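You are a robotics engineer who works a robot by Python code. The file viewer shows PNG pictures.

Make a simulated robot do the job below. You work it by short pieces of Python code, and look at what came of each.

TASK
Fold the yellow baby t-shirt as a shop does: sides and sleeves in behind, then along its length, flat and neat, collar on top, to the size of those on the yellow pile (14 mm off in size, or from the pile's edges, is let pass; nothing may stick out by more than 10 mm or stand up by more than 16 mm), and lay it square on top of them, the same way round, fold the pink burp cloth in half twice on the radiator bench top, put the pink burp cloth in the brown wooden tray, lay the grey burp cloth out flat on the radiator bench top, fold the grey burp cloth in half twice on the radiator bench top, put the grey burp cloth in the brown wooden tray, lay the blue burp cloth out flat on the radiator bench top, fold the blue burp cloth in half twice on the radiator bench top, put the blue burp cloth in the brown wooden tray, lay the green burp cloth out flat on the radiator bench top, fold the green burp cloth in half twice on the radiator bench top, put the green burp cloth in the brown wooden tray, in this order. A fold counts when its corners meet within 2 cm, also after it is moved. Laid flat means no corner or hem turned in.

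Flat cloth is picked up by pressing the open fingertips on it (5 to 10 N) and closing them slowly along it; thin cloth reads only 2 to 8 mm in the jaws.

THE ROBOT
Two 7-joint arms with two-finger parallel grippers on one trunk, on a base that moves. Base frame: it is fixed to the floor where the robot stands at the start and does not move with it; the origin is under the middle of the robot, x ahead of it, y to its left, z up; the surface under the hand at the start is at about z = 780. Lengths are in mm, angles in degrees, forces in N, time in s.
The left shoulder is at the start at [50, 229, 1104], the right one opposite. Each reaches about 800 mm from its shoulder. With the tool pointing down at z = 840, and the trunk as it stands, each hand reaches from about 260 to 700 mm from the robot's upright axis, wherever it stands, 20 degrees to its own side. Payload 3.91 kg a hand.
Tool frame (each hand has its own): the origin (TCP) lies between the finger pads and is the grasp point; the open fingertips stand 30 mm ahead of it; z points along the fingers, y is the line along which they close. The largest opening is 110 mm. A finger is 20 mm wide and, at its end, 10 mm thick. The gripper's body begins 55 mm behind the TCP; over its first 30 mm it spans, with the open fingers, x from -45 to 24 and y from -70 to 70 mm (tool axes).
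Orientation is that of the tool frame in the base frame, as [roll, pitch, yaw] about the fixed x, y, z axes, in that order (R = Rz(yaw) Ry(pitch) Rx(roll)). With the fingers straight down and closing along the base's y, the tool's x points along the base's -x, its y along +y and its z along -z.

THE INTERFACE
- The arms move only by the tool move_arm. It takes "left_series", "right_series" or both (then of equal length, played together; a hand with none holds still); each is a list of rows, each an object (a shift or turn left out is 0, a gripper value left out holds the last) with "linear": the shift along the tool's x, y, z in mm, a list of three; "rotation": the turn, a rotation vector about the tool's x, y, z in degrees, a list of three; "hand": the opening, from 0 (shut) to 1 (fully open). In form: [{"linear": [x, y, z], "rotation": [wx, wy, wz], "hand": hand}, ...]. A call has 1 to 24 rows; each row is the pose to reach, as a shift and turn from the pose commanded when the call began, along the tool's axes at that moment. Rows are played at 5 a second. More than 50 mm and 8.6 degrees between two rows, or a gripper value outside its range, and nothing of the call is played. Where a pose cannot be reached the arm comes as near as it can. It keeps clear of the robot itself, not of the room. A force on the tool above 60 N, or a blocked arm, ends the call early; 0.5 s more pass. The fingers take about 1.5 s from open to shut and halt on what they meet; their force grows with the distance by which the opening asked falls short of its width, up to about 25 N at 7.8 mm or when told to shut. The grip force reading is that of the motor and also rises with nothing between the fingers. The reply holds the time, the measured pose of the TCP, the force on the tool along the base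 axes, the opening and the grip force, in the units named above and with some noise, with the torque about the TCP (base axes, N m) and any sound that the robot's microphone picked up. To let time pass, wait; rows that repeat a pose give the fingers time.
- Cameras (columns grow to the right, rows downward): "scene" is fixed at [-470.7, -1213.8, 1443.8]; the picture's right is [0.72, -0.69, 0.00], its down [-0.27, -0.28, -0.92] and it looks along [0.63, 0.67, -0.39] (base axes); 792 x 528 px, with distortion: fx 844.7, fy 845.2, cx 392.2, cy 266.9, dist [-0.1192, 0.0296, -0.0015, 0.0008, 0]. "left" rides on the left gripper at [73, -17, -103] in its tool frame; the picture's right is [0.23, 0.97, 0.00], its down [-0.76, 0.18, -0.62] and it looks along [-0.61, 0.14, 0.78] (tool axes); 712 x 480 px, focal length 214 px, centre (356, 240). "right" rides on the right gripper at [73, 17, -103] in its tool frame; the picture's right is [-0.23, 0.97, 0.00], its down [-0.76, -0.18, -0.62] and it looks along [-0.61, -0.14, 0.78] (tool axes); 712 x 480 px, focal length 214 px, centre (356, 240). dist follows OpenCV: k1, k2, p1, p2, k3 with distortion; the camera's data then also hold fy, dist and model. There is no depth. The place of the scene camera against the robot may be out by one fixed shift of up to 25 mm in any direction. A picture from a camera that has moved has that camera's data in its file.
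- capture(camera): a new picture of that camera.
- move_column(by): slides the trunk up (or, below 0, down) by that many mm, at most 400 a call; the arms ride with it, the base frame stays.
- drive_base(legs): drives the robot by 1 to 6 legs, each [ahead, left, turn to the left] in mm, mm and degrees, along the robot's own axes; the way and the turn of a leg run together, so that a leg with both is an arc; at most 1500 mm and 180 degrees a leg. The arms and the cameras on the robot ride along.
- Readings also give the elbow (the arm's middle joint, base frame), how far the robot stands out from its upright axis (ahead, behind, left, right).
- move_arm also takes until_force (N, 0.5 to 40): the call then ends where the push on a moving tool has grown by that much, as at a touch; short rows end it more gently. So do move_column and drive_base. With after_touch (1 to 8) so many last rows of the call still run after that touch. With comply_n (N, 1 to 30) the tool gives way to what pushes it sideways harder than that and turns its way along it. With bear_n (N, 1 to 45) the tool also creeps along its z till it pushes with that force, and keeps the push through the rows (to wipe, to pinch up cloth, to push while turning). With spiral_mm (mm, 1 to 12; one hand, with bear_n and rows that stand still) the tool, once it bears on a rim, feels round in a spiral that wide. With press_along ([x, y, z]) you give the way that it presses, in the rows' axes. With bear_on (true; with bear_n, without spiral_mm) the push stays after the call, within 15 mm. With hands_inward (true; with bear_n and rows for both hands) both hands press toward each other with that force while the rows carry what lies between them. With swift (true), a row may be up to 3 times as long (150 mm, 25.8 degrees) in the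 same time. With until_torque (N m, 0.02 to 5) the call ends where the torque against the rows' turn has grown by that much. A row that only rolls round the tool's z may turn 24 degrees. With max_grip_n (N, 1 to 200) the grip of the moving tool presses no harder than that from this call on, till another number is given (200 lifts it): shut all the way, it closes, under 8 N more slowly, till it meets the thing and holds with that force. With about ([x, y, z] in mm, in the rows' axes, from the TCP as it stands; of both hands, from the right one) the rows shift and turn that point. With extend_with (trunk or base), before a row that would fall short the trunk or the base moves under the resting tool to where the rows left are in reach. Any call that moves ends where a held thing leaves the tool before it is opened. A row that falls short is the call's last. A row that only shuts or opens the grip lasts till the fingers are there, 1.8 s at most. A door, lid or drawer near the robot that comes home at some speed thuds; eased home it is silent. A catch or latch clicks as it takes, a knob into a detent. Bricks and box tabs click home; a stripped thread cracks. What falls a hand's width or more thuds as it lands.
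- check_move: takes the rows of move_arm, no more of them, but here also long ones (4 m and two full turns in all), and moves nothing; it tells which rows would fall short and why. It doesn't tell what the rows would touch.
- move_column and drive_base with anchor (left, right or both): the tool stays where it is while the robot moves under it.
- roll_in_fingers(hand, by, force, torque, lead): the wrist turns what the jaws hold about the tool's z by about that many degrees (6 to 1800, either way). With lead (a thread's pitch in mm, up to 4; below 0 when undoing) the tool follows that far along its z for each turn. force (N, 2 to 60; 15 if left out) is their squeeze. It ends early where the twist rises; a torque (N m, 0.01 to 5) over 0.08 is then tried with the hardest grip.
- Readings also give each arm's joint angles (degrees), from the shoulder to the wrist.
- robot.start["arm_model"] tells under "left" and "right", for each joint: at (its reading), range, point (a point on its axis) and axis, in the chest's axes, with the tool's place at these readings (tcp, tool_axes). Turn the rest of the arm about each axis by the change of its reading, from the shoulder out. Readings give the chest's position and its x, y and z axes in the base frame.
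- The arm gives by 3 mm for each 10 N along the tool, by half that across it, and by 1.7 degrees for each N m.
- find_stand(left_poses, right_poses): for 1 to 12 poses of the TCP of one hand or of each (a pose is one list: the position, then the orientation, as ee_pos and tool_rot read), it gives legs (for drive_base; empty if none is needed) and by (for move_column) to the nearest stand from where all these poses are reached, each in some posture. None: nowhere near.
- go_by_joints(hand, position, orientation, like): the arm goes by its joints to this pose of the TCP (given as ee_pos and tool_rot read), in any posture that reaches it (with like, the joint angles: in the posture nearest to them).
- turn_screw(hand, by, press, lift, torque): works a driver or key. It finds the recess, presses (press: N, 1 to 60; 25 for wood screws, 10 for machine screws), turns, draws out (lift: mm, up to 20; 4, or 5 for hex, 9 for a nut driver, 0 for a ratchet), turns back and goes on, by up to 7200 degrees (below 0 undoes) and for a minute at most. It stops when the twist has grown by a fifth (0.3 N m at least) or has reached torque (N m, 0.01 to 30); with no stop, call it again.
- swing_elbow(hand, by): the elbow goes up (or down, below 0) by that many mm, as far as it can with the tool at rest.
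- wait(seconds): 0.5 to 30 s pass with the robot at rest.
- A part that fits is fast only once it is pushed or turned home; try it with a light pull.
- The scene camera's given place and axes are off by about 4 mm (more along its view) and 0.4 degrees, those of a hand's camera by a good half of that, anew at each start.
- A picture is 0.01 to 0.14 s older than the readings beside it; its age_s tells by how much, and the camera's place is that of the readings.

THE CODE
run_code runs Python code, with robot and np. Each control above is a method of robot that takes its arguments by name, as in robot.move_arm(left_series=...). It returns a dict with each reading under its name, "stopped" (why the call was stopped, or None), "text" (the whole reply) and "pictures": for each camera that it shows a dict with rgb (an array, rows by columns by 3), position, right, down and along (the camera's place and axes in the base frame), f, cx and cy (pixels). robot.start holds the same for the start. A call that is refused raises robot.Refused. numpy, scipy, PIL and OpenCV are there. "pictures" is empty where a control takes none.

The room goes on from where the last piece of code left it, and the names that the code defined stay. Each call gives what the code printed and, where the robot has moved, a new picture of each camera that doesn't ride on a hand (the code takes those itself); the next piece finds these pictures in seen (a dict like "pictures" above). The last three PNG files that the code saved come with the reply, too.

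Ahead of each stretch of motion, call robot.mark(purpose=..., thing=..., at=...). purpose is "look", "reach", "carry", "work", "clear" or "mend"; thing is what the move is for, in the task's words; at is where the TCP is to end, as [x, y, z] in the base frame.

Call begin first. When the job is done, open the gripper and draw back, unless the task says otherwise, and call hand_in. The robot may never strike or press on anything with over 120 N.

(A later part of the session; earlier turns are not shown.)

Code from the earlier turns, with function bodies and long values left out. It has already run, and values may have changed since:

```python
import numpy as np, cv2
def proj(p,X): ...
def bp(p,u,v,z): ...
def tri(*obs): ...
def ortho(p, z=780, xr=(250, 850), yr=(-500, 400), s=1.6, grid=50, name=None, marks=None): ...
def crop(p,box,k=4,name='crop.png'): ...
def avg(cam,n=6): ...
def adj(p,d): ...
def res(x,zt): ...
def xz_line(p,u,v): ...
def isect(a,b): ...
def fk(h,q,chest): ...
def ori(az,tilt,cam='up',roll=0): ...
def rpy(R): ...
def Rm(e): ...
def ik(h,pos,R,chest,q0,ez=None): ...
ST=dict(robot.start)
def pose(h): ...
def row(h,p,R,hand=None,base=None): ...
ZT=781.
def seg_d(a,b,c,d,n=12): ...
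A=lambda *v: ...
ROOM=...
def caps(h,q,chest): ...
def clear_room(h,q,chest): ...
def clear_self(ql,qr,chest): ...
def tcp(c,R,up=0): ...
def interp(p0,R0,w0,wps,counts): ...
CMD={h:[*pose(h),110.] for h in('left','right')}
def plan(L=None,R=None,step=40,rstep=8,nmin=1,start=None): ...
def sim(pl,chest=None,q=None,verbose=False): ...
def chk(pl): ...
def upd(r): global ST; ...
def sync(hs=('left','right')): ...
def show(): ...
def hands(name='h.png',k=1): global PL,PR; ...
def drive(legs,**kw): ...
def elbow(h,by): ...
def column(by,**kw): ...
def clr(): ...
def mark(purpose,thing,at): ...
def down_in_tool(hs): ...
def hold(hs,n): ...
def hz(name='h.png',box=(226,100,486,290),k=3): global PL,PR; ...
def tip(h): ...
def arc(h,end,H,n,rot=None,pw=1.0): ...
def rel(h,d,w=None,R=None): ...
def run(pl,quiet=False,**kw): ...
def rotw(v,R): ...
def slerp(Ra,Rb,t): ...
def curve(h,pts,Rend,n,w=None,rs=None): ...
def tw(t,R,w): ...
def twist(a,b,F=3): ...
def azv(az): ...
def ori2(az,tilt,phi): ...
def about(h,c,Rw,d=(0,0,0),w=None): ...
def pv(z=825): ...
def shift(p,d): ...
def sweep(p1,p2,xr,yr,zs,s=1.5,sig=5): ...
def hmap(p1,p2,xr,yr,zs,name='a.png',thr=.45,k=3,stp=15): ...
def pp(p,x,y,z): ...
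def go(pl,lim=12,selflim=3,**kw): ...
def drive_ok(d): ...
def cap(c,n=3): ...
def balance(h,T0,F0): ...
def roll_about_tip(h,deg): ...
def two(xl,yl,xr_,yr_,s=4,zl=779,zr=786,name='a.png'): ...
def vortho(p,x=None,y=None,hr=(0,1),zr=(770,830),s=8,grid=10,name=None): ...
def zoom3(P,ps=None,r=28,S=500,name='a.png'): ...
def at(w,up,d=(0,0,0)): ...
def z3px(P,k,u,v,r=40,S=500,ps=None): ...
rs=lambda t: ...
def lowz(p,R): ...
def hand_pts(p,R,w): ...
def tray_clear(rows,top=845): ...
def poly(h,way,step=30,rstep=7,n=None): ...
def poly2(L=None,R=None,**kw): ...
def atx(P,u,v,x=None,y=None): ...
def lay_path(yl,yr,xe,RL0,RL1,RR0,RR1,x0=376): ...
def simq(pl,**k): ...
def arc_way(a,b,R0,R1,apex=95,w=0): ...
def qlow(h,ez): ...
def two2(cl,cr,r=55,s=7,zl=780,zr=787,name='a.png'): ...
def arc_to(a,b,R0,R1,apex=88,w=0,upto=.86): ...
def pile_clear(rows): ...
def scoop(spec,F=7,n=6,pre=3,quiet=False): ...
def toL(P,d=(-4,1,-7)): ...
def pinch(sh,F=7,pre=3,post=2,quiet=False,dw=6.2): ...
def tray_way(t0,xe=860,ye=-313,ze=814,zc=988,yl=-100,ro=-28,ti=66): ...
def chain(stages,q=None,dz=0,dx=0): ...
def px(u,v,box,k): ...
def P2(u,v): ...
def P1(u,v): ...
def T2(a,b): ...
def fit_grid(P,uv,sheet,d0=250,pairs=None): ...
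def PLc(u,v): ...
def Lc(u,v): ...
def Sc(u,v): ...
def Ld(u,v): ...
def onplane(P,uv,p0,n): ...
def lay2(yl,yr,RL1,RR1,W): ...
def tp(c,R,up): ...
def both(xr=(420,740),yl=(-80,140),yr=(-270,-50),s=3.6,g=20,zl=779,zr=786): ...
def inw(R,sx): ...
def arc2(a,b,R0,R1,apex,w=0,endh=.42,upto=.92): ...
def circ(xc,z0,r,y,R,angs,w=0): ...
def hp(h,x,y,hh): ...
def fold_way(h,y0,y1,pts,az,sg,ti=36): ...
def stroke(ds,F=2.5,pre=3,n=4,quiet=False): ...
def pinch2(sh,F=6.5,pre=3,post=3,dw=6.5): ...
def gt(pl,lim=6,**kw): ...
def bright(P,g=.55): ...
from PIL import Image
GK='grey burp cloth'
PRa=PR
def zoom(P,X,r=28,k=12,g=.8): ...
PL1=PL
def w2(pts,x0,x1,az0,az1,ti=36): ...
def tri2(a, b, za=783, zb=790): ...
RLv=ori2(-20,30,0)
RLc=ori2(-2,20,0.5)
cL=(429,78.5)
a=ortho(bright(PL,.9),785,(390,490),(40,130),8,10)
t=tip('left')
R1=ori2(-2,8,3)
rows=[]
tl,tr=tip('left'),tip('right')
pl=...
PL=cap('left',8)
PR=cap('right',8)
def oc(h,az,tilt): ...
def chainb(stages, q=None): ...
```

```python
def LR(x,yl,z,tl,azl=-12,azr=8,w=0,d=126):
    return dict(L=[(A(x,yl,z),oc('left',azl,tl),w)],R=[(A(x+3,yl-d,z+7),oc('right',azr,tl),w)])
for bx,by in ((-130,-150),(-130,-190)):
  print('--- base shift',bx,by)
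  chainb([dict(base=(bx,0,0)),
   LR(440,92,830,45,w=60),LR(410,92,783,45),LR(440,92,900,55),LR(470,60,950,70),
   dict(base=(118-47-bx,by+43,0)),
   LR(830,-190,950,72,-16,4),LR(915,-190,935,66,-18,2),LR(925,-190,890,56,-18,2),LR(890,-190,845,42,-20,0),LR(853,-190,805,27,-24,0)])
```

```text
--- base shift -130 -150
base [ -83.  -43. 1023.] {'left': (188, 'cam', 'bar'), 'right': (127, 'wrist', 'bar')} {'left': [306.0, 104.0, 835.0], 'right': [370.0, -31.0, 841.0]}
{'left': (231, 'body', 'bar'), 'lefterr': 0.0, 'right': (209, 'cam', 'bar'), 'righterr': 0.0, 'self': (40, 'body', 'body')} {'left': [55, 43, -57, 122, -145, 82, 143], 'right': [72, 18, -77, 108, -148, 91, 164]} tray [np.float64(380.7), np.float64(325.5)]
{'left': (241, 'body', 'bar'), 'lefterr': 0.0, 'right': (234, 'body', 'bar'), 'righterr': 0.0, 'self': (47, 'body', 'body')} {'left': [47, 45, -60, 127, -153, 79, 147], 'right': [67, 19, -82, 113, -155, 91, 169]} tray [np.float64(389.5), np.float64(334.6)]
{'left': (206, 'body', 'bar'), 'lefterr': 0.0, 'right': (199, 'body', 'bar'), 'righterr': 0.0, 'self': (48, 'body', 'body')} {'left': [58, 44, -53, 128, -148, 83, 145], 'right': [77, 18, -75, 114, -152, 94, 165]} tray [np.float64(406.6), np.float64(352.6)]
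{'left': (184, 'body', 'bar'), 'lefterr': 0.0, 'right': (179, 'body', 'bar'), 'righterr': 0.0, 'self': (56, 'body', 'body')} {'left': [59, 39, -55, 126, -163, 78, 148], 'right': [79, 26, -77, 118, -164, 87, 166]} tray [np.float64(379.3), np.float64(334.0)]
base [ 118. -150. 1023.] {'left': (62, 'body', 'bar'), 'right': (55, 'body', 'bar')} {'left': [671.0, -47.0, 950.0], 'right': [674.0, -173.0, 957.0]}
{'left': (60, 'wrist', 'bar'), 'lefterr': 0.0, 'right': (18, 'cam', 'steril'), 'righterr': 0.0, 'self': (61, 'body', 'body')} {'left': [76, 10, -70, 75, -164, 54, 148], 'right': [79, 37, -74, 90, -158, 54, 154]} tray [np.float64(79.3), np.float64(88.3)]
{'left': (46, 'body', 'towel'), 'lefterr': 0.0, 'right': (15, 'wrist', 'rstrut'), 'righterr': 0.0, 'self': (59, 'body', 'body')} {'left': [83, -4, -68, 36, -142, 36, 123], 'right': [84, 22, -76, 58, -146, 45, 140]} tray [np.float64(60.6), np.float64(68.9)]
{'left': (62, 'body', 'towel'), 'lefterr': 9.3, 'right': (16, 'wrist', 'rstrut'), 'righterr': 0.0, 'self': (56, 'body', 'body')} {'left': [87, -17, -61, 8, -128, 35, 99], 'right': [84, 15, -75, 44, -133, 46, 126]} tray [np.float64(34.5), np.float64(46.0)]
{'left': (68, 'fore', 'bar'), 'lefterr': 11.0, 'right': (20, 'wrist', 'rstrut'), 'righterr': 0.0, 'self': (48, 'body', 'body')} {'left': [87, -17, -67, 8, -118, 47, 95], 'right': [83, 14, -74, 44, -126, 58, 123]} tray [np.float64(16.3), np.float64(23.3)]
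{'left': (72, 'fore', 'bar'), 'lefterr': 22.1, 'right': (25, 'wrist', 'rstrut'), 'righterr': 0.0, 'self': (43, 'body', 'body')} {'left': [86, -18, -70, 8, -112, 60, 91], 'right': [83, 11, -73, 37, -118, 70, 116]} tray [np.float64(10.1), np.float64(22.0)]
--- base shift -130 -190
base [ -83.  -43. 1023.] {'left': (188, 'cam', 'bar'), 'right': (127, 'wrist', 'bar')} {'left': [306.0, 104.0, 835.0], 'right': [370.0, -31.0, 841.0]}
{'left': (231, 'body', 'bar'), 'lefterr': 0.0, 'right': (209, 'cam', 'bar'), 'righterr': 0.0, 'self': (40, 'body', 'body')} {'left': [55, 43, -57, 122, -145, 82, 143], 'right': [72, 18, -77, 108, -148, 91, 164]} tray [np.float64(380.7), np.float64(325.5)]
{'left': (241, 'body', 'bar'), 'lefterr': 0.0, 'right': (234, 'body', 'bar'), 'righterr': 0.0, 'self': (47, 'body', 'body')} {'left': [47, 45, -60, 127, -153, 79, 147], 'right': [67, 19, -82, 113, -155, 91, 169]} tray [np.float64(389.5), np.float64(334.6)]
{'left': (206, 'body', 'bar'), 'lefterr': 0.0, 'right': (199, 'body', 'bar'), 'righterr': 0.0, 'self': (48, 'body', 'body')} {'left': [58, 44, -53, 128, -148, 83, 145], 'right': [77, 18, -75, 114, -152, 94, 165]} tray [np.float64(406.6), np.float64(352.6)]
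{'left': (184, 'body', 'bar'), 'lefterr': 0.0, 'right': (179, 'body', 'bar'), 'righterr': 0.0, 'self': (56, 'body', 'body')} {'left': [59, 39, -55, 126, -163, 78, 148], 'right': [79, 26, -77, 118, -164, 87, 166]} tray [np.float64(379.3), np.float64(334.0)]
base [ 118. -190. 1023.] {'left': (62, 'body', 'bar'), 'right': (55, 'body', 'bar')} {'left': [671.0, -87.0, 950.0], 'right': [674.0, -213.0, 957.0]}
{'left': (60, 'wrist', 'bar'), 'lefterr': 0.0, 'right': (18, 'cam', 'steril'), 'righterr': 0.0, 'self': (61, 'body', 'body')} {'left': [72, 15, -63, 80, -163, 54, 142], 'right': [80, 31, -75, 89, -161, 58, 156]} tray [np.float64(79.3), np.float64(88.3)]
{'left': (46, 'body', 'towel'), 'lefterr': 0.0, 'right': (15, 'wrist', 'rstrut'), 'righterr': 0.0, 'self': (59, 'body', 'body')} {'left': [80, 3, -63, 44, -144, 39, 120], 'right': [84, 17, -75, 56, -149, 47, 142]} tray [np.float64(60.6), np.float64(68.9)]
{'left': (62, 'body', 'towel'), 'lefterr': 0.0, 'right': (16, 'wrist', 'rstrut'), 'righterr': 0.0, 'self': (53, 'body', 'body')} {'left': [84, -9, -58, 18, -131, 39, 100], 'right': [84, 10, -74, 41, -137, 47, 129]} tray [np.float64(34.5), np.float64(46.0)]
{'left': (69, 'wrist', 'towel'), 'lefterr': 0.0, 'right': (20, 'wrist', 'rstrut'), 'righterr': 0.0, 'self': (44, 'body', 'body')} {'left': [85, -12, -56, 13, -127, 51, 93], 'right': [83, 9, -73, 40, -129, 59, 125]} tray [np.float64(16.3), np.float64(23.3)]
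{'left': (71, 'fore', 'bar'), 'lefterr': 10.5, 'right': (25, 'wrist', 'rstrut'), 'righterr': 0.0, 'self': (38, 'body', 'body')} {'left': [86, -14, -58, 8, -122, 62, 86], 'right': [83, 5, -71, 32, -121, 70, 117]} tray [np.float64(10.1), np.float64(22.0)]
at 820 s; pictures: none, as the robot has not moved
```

```python
Image.fromarray(np.hstack([PL['rgb'],PR['rgb']])).save('h.png')
a=ortho(PRa,0,(-900,500),(-1000,600),.5,100);b=ortho(PL1,0,(-900,500),(-1000,600),.5,100)
Image.fromarray(np.hstack([a,b])).save('o.png')
PS=cap('scene',2);ortho(PS,0,(-500,700),(-900,500),.7,100,'s.png');
print(robot.start['text'][:1500])
```

```text
time: 0.0
left_ee_pos: [406.0, 99.5, 1112.8]
left_tool_rot: [179.9, -0.2, -179.4]
left_ft_force: [0.0, 0.0, 0.0]
left_wrist_torque: [0.0, 0.0, 0.0]
left_width: 110.0
left_grasp_force: 0.0
left_joint angles: [123.3, 30.4, -95.2, 98.4, -59.7, 97.6, -110.7]
left_elbow: [282.9, 368.9, 1253.9]
right_ee_pos: [491.3, -252.6, 1128.2]
right_tool_rot: [179.9, 0.4, 179.7]
right_ft_force: [0.0, 0.0, 0.0]
right_wrist_torque: [0.0, 0.0, 0.0]
right_width: 110.0
right_grasp_force: 0.0
right_joint angles: [132.0, 39.7, -115.6, 80.9, -59.9, 98.0, -143.5]
right_elbow: [241.1, -413.0, 1264.9]
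trunk travel left (down, up): [-324.0, 179.0]
robot x, y, heading: [-0.1, -2.5, 0.2]
stands out: [540.0, 300.0, 430.0, 480.0]
chest position: [0.0, -0.1, 1103.5]
chest axes: [[1.0, 0.0, 0.0], [0.0, 1.0, 0.0], [0.0, 0.0, 1.0]]
at 820 s; pictures: h.png, o.png, s.png
```

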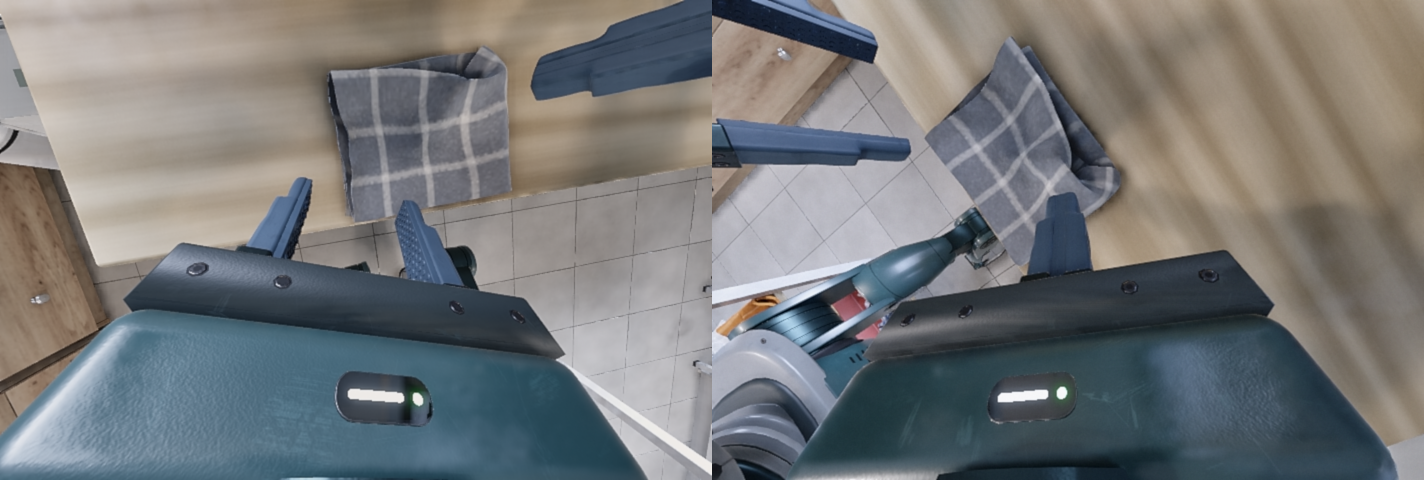

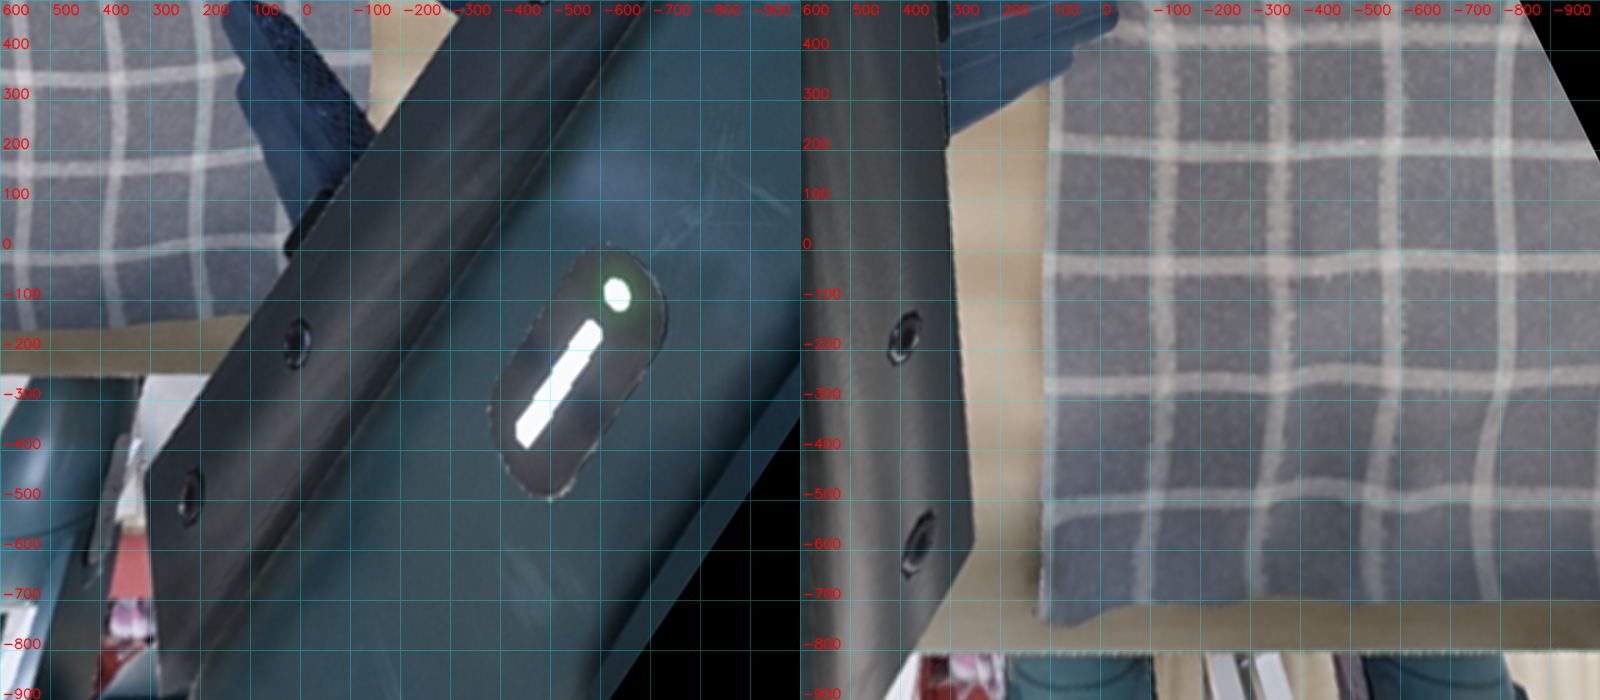

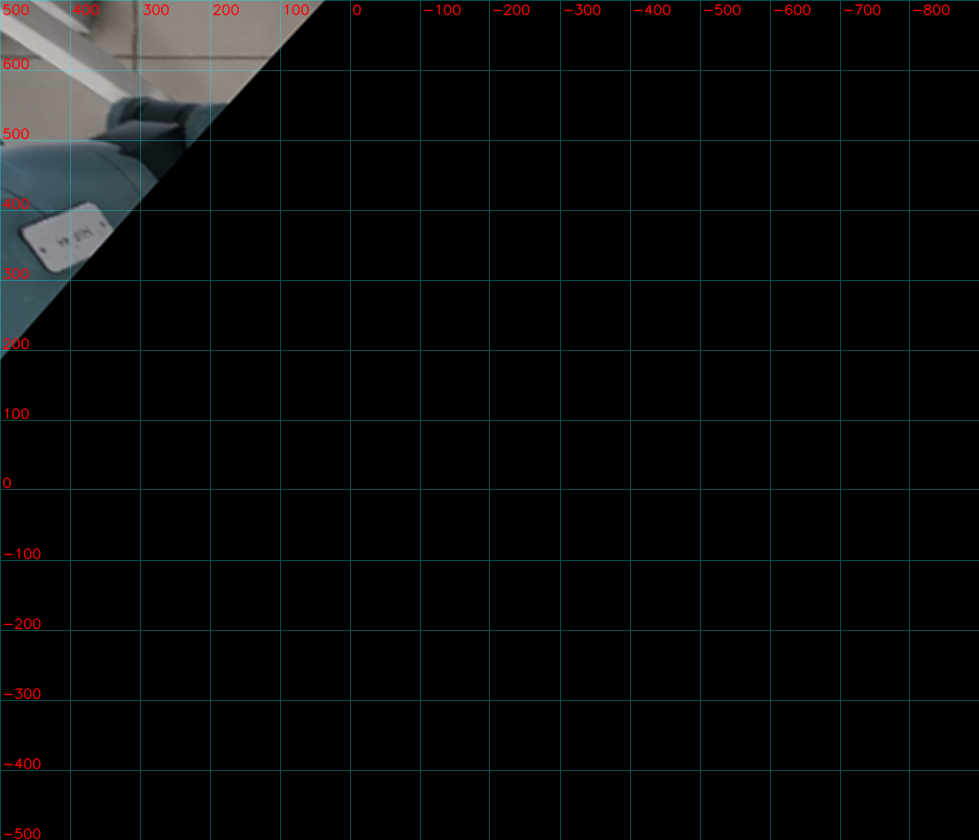

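```python
S=robot.start['pictures'];print(list(S))
ims=[]
for P in [S[k] for k in S if k!='scene']+[PL,PR]:
    ims.append(ortho(P,0,(-1200,500),(-1100,700),.44,200))
Image.fromarray(np.vstack([np.hstack(ims[:2]),np.hstack(ims[2:])]) if len(ims)==4 else np.hstack(ims)).save('o.png')
```

```text
['scene', 'right', 'left']
at 820 s; pictures: o.png
```

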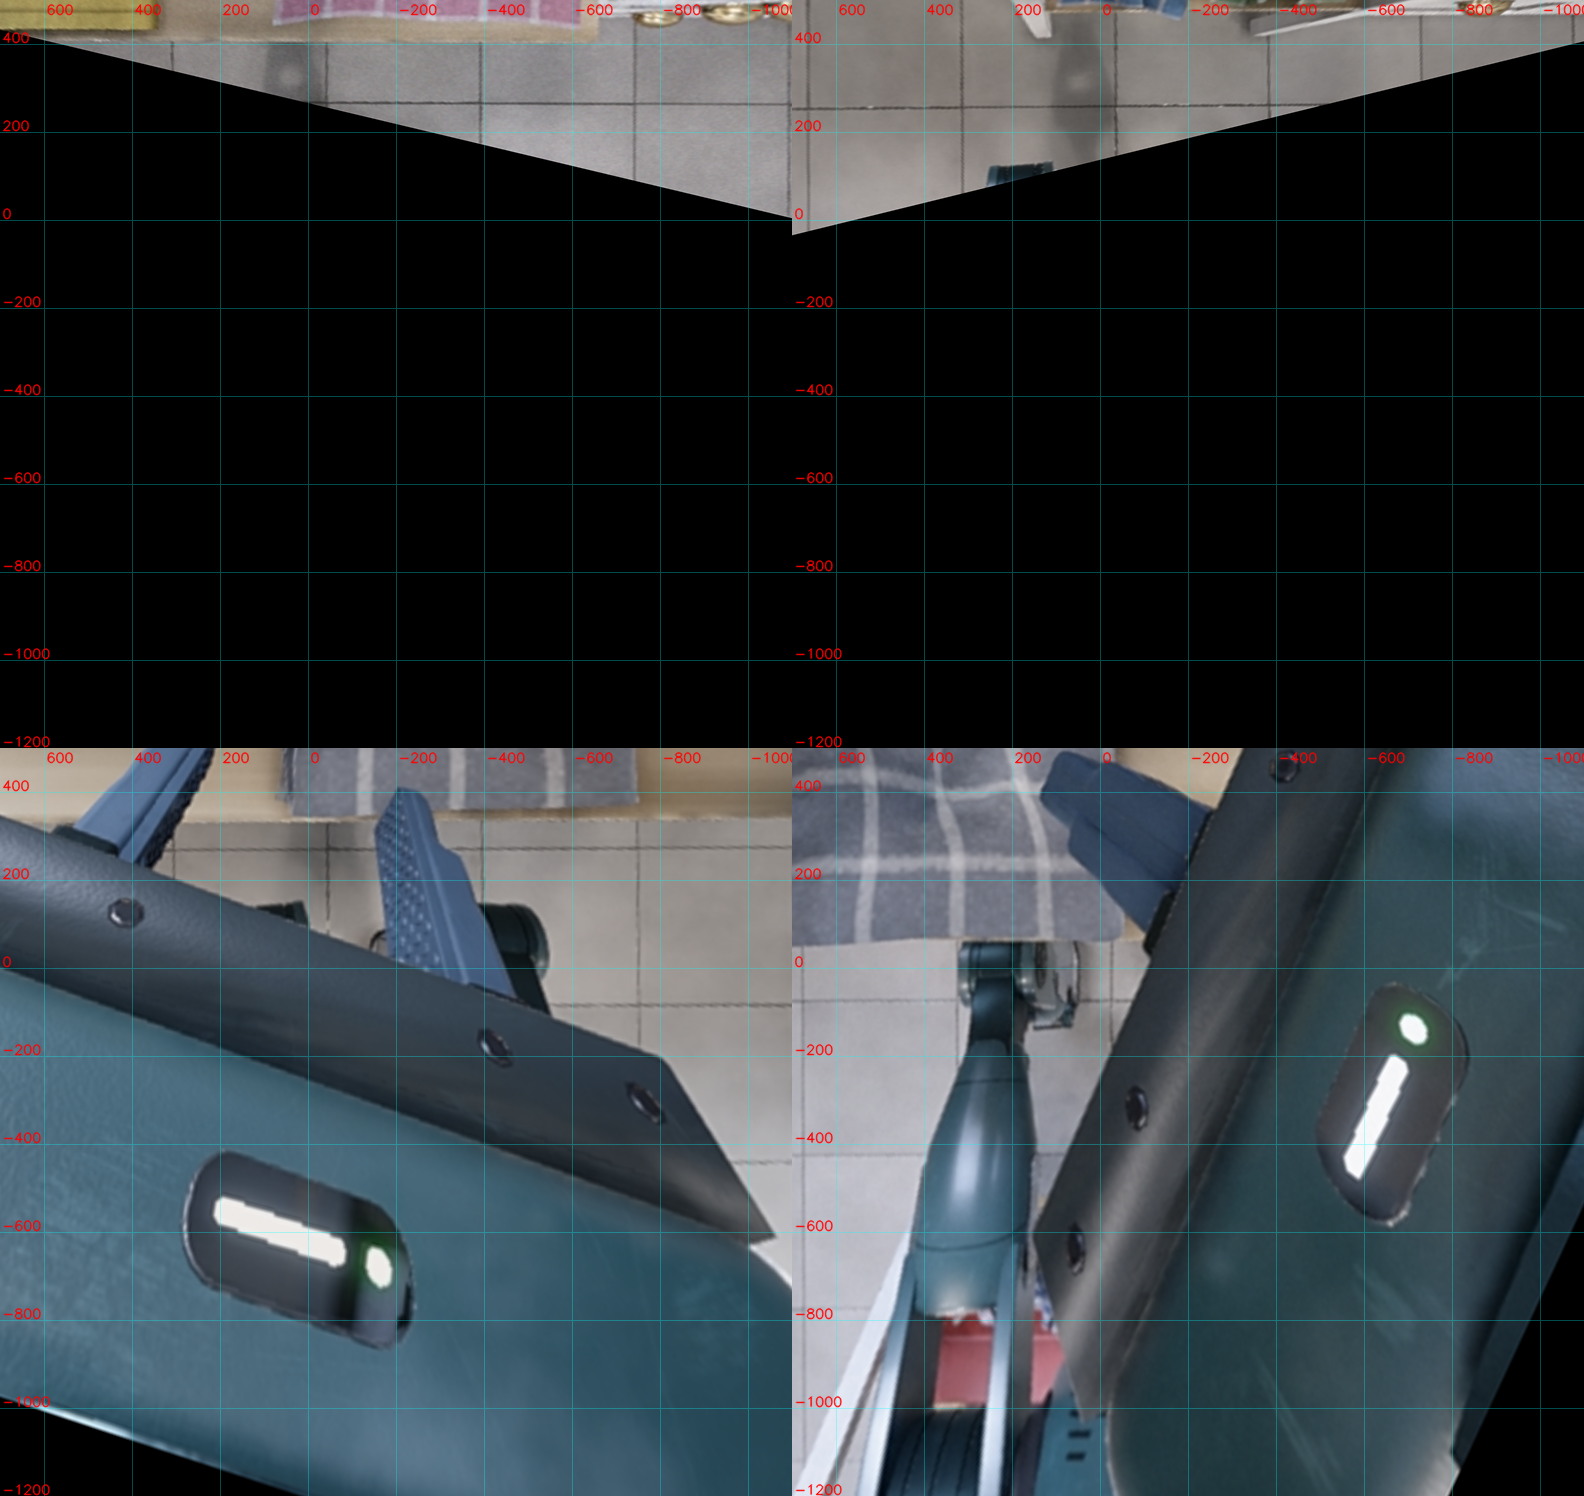

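```python
RLn=oc('left',-10,45);RRn=oc('right',8,45)
def upv(R): return R[:,1]*np.sign(R[2,1])
def utip(P,R,w): return np.asarray(P,float)-upv(R)*w/2     # tip centre for upper pad's edge at P
PLu=A(455,90,783);PRu=A(460,-33,790)
mark('reach',GK,utip(PLu,RLn,66)-30*RLn[:,2])
drive([[-130,0,0]])
pl=poly2(L=[(A(350,102,842),slerp(CMD['left'][1],RLn,.55),62),(A(405,97,822),RLn,66),(utip(PLu+A(0,0,24),RLn,66),RLn,66)],
         R=[(A(385,-36,852),slerp(CMD['right'][1],RRn,.55),30),(A(410,-38,830),RRn,66),(utip(PRu+A(0,0,24),RRn,66),RRn,66)],step=30,rstep=7.5)
def lowfing(rows,edge=415,top=781):
    best=1e9
    for p,R,w in rows:
        x,y,z=hand_pts(p,R,w).T;best=min(best,np.hypot(np.maximum(0,edge-x),np.maximum(0,np.maximum(z-top,750-z))).min())
    return round(best,1)
print(len(pl['left']),lowfing(pl['left']),lowfing(pl['right'],420,788))
go(pl,selflim=20)
PL=cap('left',4);PR=cap('right',4)
Image.fromarray(np.hstack([PL['rgb'],PR['rgb']])).save('h.png')
both((370,570),(-20,140),(-90,110),4,10,783,790)
```

```text
t 821.2 stopped None base [-81.1, -43.1, 0.2] chest [-84.8, -43.7, 1022.9]
  left [289.6, 109.9, 861.1] [-179.7, -29.7, -20.0] F [-0.5, -0.5, -0.1] w 60.5 g 0.0 elb [145.9, 431.9, 970.1] q [72, 55, -70, 141, -119, 87, 61] err [0. 0. 0.]
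  right [361.6, -44.0, 866.4] [180.0, -32.0, 66.5] F [-0.3, -0.6, -0.7] w 0.0 g 18.0 elb [236.0, -422.9, 1059.0] q [98, 33, -99, 111, -92, 52, 13] err [0. 0. 0.]
21 4.2 4.8
{'left': (261, 'body', 'bar'), 'right': (212, 'cam', 'bar'), 'self': (49, 'body', 'body')}
  reply: ['stops so far: 1']
t 825.9 stopped None base [-89.6, -45.8, 0.3] chest [-85.1, -43.8, 1022.8]
  left [410.5, 97.9, 804.2] [134.9, 0.0, 79.9] F [-0.3, -0.5, -0.1] w 66.5 g 0.1 elb [150.1, 386.2, 876.0] q [50, 43, -61, 122, -152, 78, 147] err [-0.6  0.2 -0.7]
  right [415.4, -39.3, 811.5] [-135.0, -0.3, -81.8] F [-0.2, -0.8, 0.1] w 64.2 g 0.1 elb [250.0, -356.0, 927.1] q [71, 20, -84, 108, -152, 86, 169] err [-0.5 -0.1 -0.4]
[(271, 'body', 'bar'), (262, 'body', 'bar')] (49, 'body', 'body')
at 826 s; pictures: scene, h.png, o.png
```

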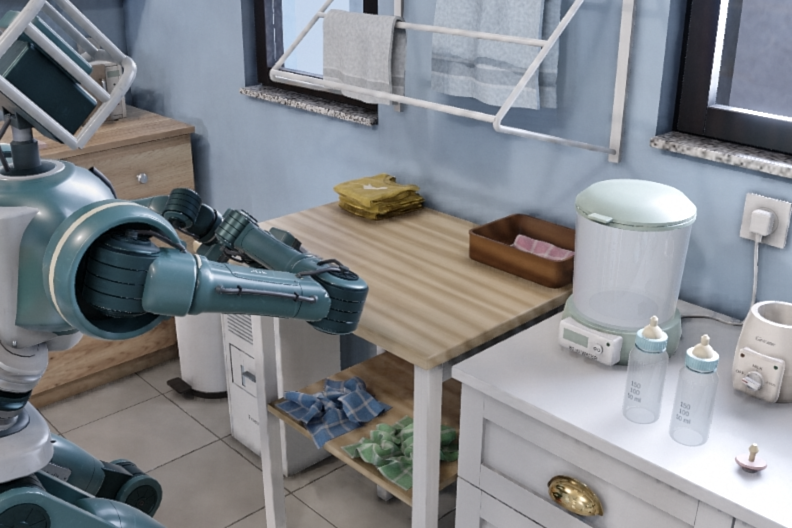

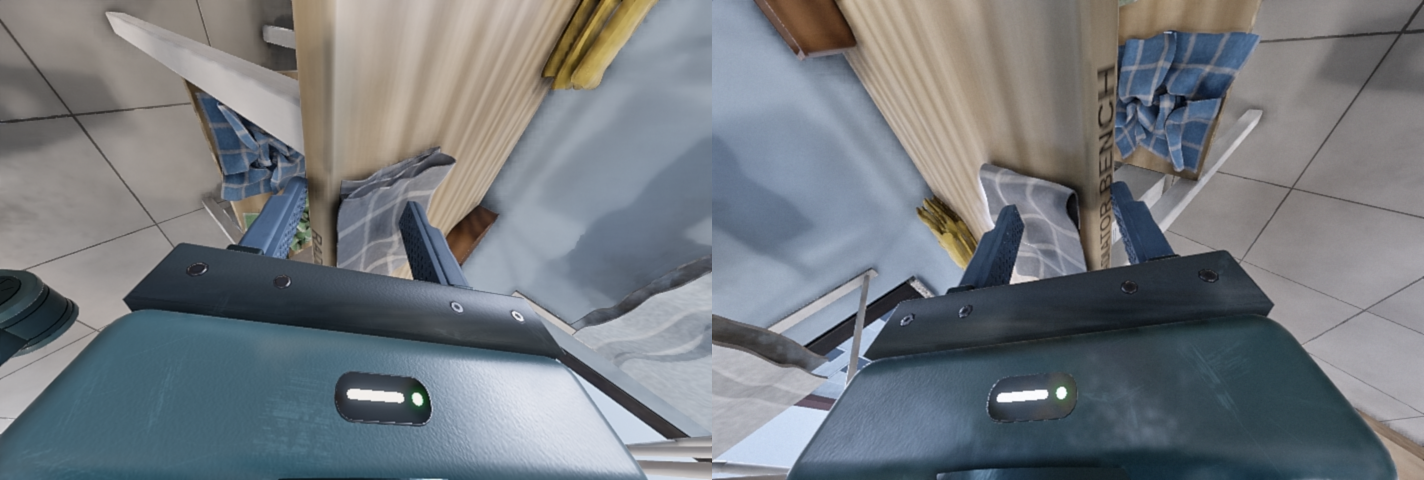

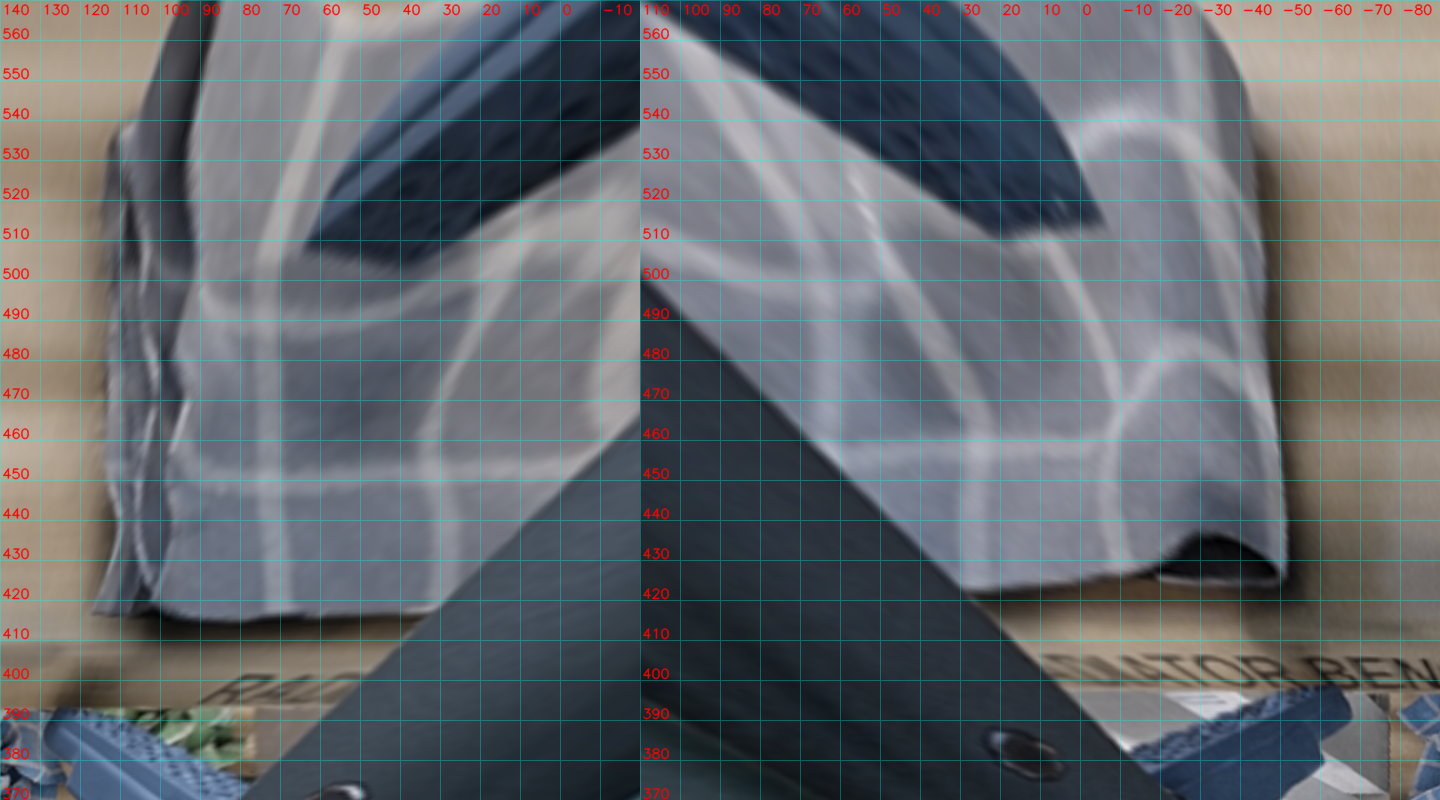

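```python
PL=cap('left',8);PR=cap('right',8)
print(PL['position'],PR['position'])
def draw(P,lines,box,k):
    im=cv2.resize(bright(P,.9)['rgb'][box[1]:box[3],box[0]:box[2]],None,fx=k,fy=k,interpolation=cv2.INTER_CUBIC)
    for pts,col in lines:
        uv=(proj(P,np.array(pts,float))+.5-box[:2])*k
        cv2.polylines(im,[uv.round().astype(np.int32)],False,col,1,cv2.LINE_AA)
    return im
ys=np.linspace(-20,300,9);yr=np.linspace(-250,40,9)
a=draw(PL,[([(415,y,779) for y in ys],(255,0,0)),([(410,y,779) for y in ys],(0,255,0)),([(405,y,779) for y in ys],(0,0,255))],np.array([230,0,470,280]),3.3)
b=draw(PR,[([(420,y,786) for y in yr],(255,0,0)),([(415,y,786) for y in yr],(0,255,0)),([(410,y,786) for y in yr],(0,0,255))],np.array([240,0,480,280]),3.3)
Image.fromarray(np.hstack([a,b])).save('o.png')
for h in CMD: 
    P=hand_pts(*CMD[h]);lowp=P[P[:,2]<CMD[h][0][2]-25];print(h,lowp[lowp[:,0].argmax()].round(1))
```

```text
[339.0865  183.16125 866.30925] [ 340.00612 -122.55308  871.06492]
left [410.8 108.  760.3]
right [415.2 -49.4 767.3]
at 826 s; pictures: o.png
```

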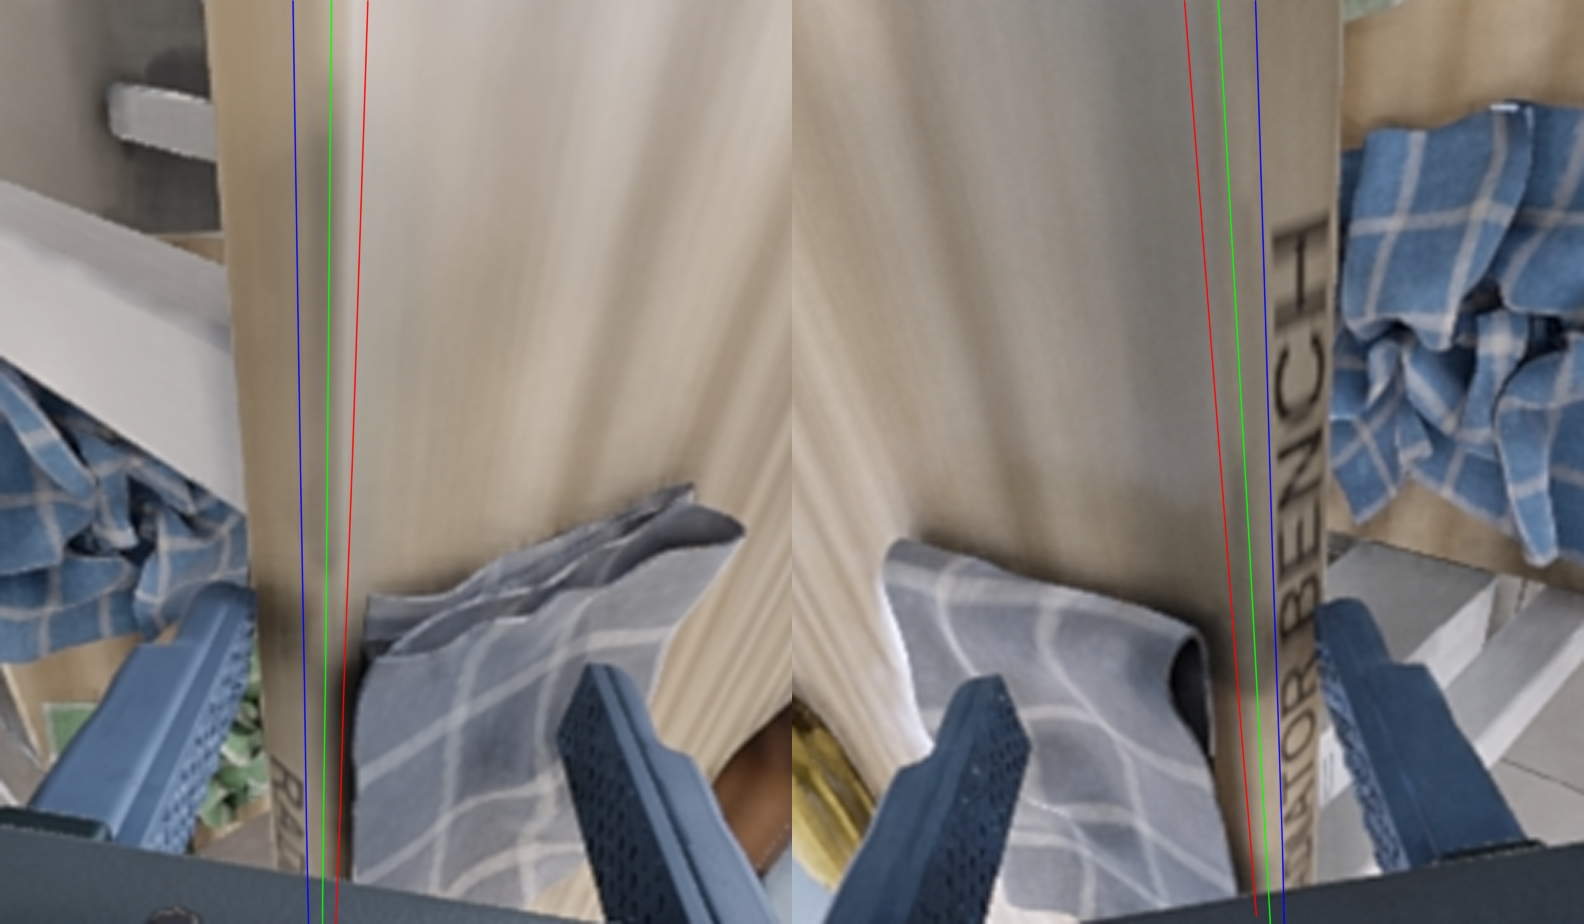

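```python
PLu=A(451,92,786);PRu=A(456,-33,793)
mark('reach',GK,utip(PLu+A(-35,0,-3),RLn,66)-30*RLn[:,2])
pl=poly2(L=[(utip(PLu+A(0,0,9),RLn,66),RLn,66),(utip(PLu,RLn,66),RLn,66)],R=[(utip(PRu+A(0,0,9),RRn,66),RRn,66),(utip(PRu,RRn,66),RRn,66)],step=10)
go(pl,selflim=20)
pl={h:[tuple(CMD[h])]*3+[(CMD[h][0]+A(-35*f,0,0),CMD[h][1],66) for f in (.12,.3,.5,.7,.88,1)] for h in CMD}
go(pl,selflim=20,bear_n=2.2)
for h in CMD: print(h,(tip(h)+upv(CMD[h][1])*33).round(1))
PL=cap('left',4);PR=cap('right',4)
Image.fromarray(np.hstack([draw(PL,[],np.array([230,60,470,300]),3.3),draw(PR,[],np.array([240,60,480,300]),3.3)])).save('o.png')
```

```text
{'left': (278, 'body', 'bar'), 'right': (269, 'body', 'bar'), 'self': (51, 'body', 'body')}
  reply: ['stops so far: 1']
t 826.9 stopped None base [-89.6, -45.8, 0.3] chest [-85.1, -43.8, 1022.8]
  left [406.5, 99.2, 783.6] [134.9, 0.0, 79.8] F [-0.2, -0.3, 0.1] w 66.5 g 0.1 elb [141.2, 388.1, 867.8] q [47, 44, -62, 121, -156, 76, 148] err [-0.6 -0.5 -0.3]
  right [411.4, -39.4, 790.6] [-135.0, -0.3, -81.8] F [-0.1, -0.7, 0.7] w 64.2 g 0.2 elb [244.8, -355.9, 914.9] q [69, 20, -86, 108, -154, 85, 170] err [-0.5 -0.2 -0.3]
[(290, 'body', 'bar'), (281, 'body', 'bar')] (51, 'body', 'body')
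{'left': (289, 'body', 'bar'), 'right': (281, 'body', 'bar'), 'self': (51, 'body', 'body')}
  reply: ['stops so far: 1']
t 829.4 stopped None base [-89.6, -45.9, 0.3] chest [-85.2, -43.7, 1022.8]
  left [375.9, 98.6, 780.0] [134.9, 0.0, 79.9] F [-0.3, -0.3, 0.1] w 66.5 g 0.1 elb [128.0, 395.0, 862.8] q [44, 45, -62, 127, -158, 78, 150] err [0. 0. 0.]
  right [381.3, -38.6, 786.7] [-135.1, 0.0, -81.9] F [0.6, -1.3, 1.3] w 64.5 g 0.4 elb [240.9, -357.9, 906.0] q [67, 20, -86, 113, -157, 89, 173] err [0. 0. 0.]
[(312, 'body', 'bar'), (304, 'body', 'bar')] (50, 'body', 'body')
left [419.8  90.8 782.2]
right [425.4 -32.3 788.7]
at 829 s; pictures: scene, o.png
```

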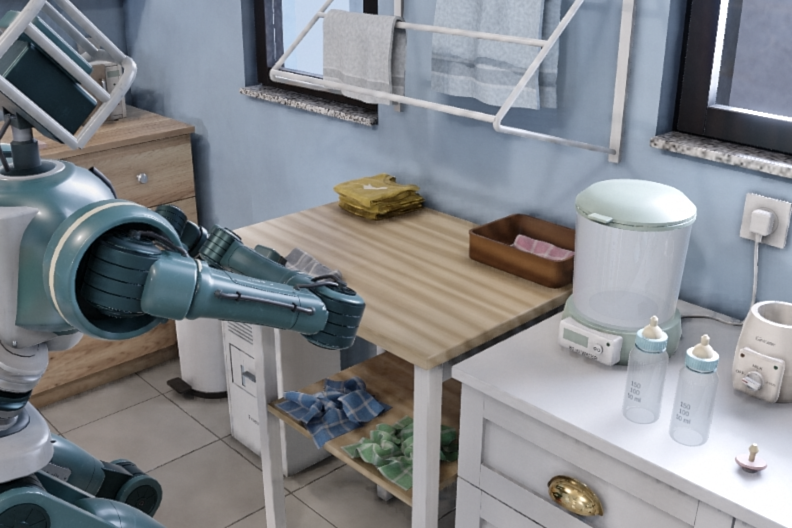

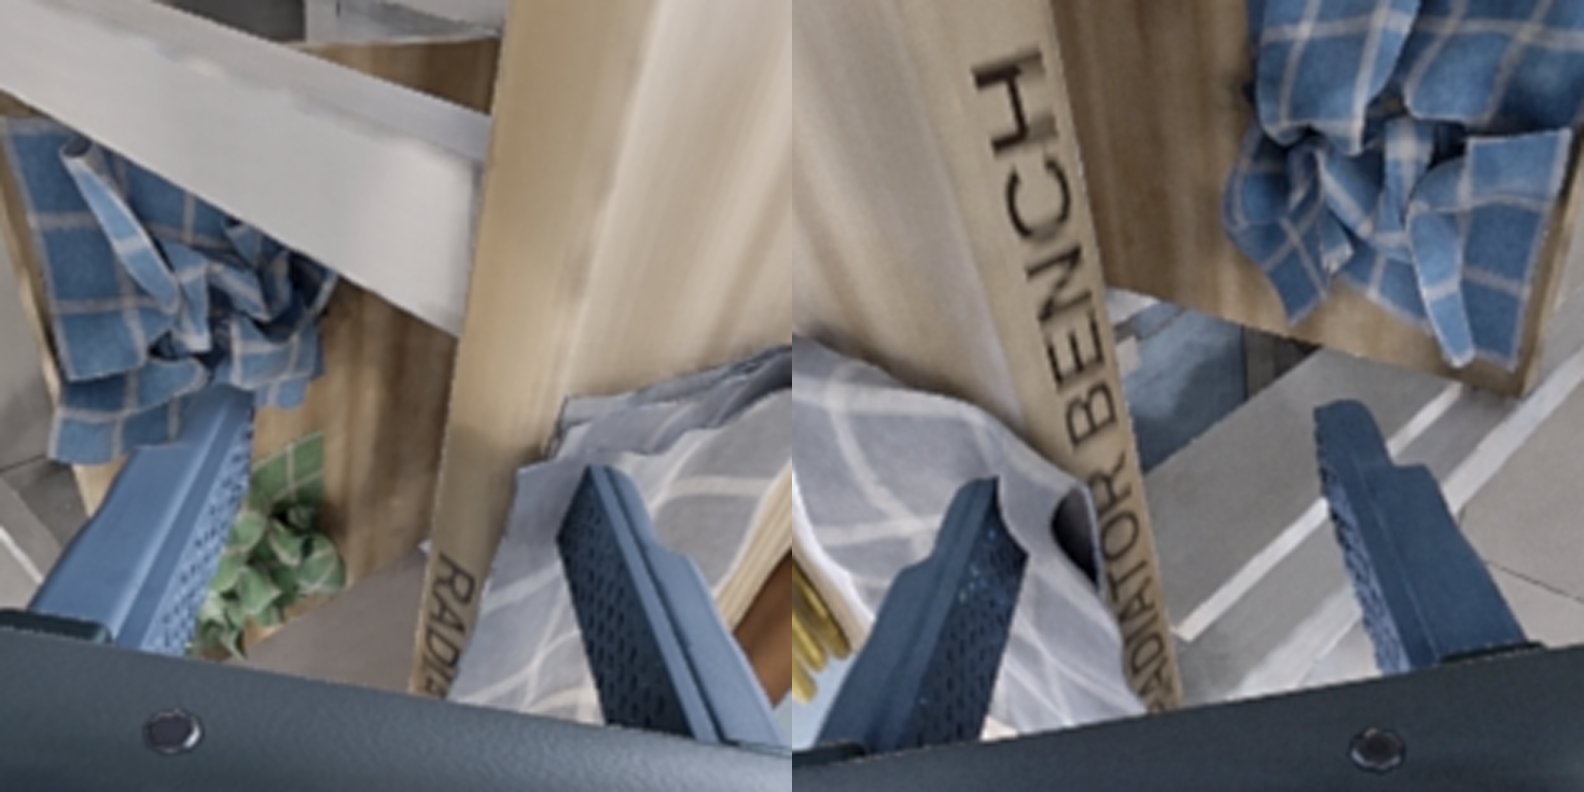

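```python
PL=cap('left',8);PR=cap('right',8)
both((370,480),(20,140),(-80,40),6.5,10,783,790);print(PL['position'],PR['position'])
Image.fromarray(np.hstack([zoom(PL,(408,100,782),44,9),zoom(PR,(408,-35,789),44,9)])).save('z.png')
```

```text
[304.08575 183.86175 841.80975] [ 305.90276 -122.13852  845.57136]
at 829 s; pictures: o.png, z.png
```

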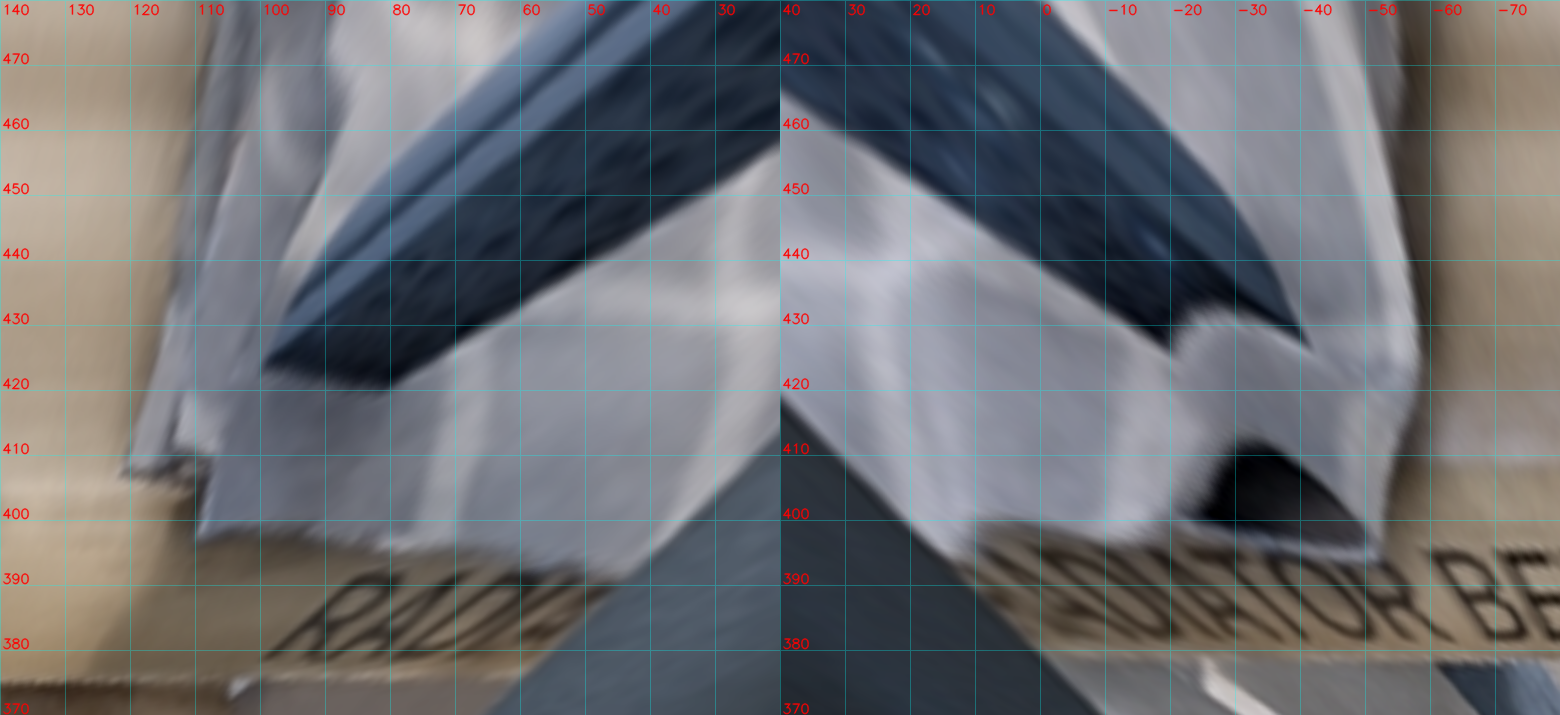

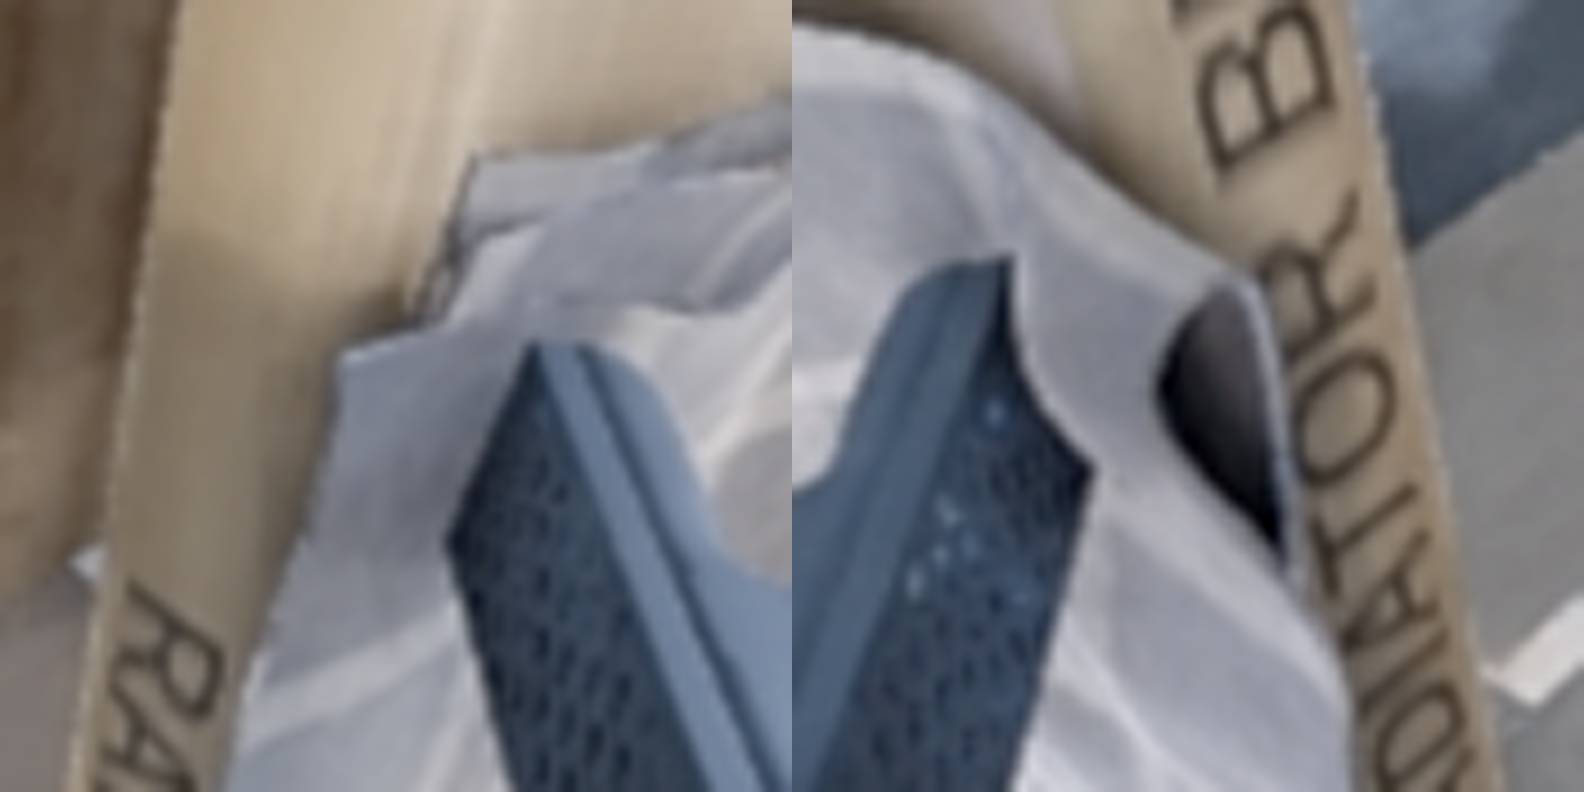

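```python
p,R,w=CMD['left']
mark('mend',GK,p+A(19,4,-2))
go({'left':[(p+A(4,0,0),R,w),(p+A(9,0,0),R,w),(p+A(12,1,5),R,w),(p+A(19,4,6),R,w),(p+A(19,4,0),R,w)]},selflim=20,quiet=True)
p,R,w=CMD['left']
run({'left':[(p,R,w)]*4},bear_n=4,press_along=down_in_tool(['left']))
print((tip('left')+upv(R)*33).round(1))
PL=cap('left',6)
a=ortho(bright(PL,.9),780,(370,480),(20,140),6.5,10)
Image.fromarray(np.hstack([a,cv2.resize(zoom(PL,(412,100,782),44,9),(715,715))])).save('z.png')
```

```text
{'left': (295, 'body', 'bar'), 'self': (53, 'body', 'body')}
  reply: ['stops so far: 1']
  reply: ['stops so far: 1']
t 831.8 stopped None base [-89.6, -45.8, 0.3] chest [-85.3, -43.6, 1023.0]
  left [394.8, 103.3, 777.1] [134.6, 0.1, 79.9] F [-0.2, 0.6, 3.7] w 66.8 g 1.3 elb [129.9, 393.1, 862.9] q [44, 45, -61, 123, -158, 76, 148] err [0. 0. 0.]
  right [381.0, -38.4, 786.9] [-135.0, 0.0, -81.9] F [0.4, -0.9, 0.8] w 64.5 g 0.3 elb [240.9, -357.9, 906.0] q [67, 20, -86, 113, -157, 89, 173] err [-0.3  0.2  0.2]
[(302, 'body', 'bar'), (304, 'body', 'bar')] (55, 'body', 'body')
[438.8  95.4 779.4]
at 832 s; pictures: scene, z.png
```

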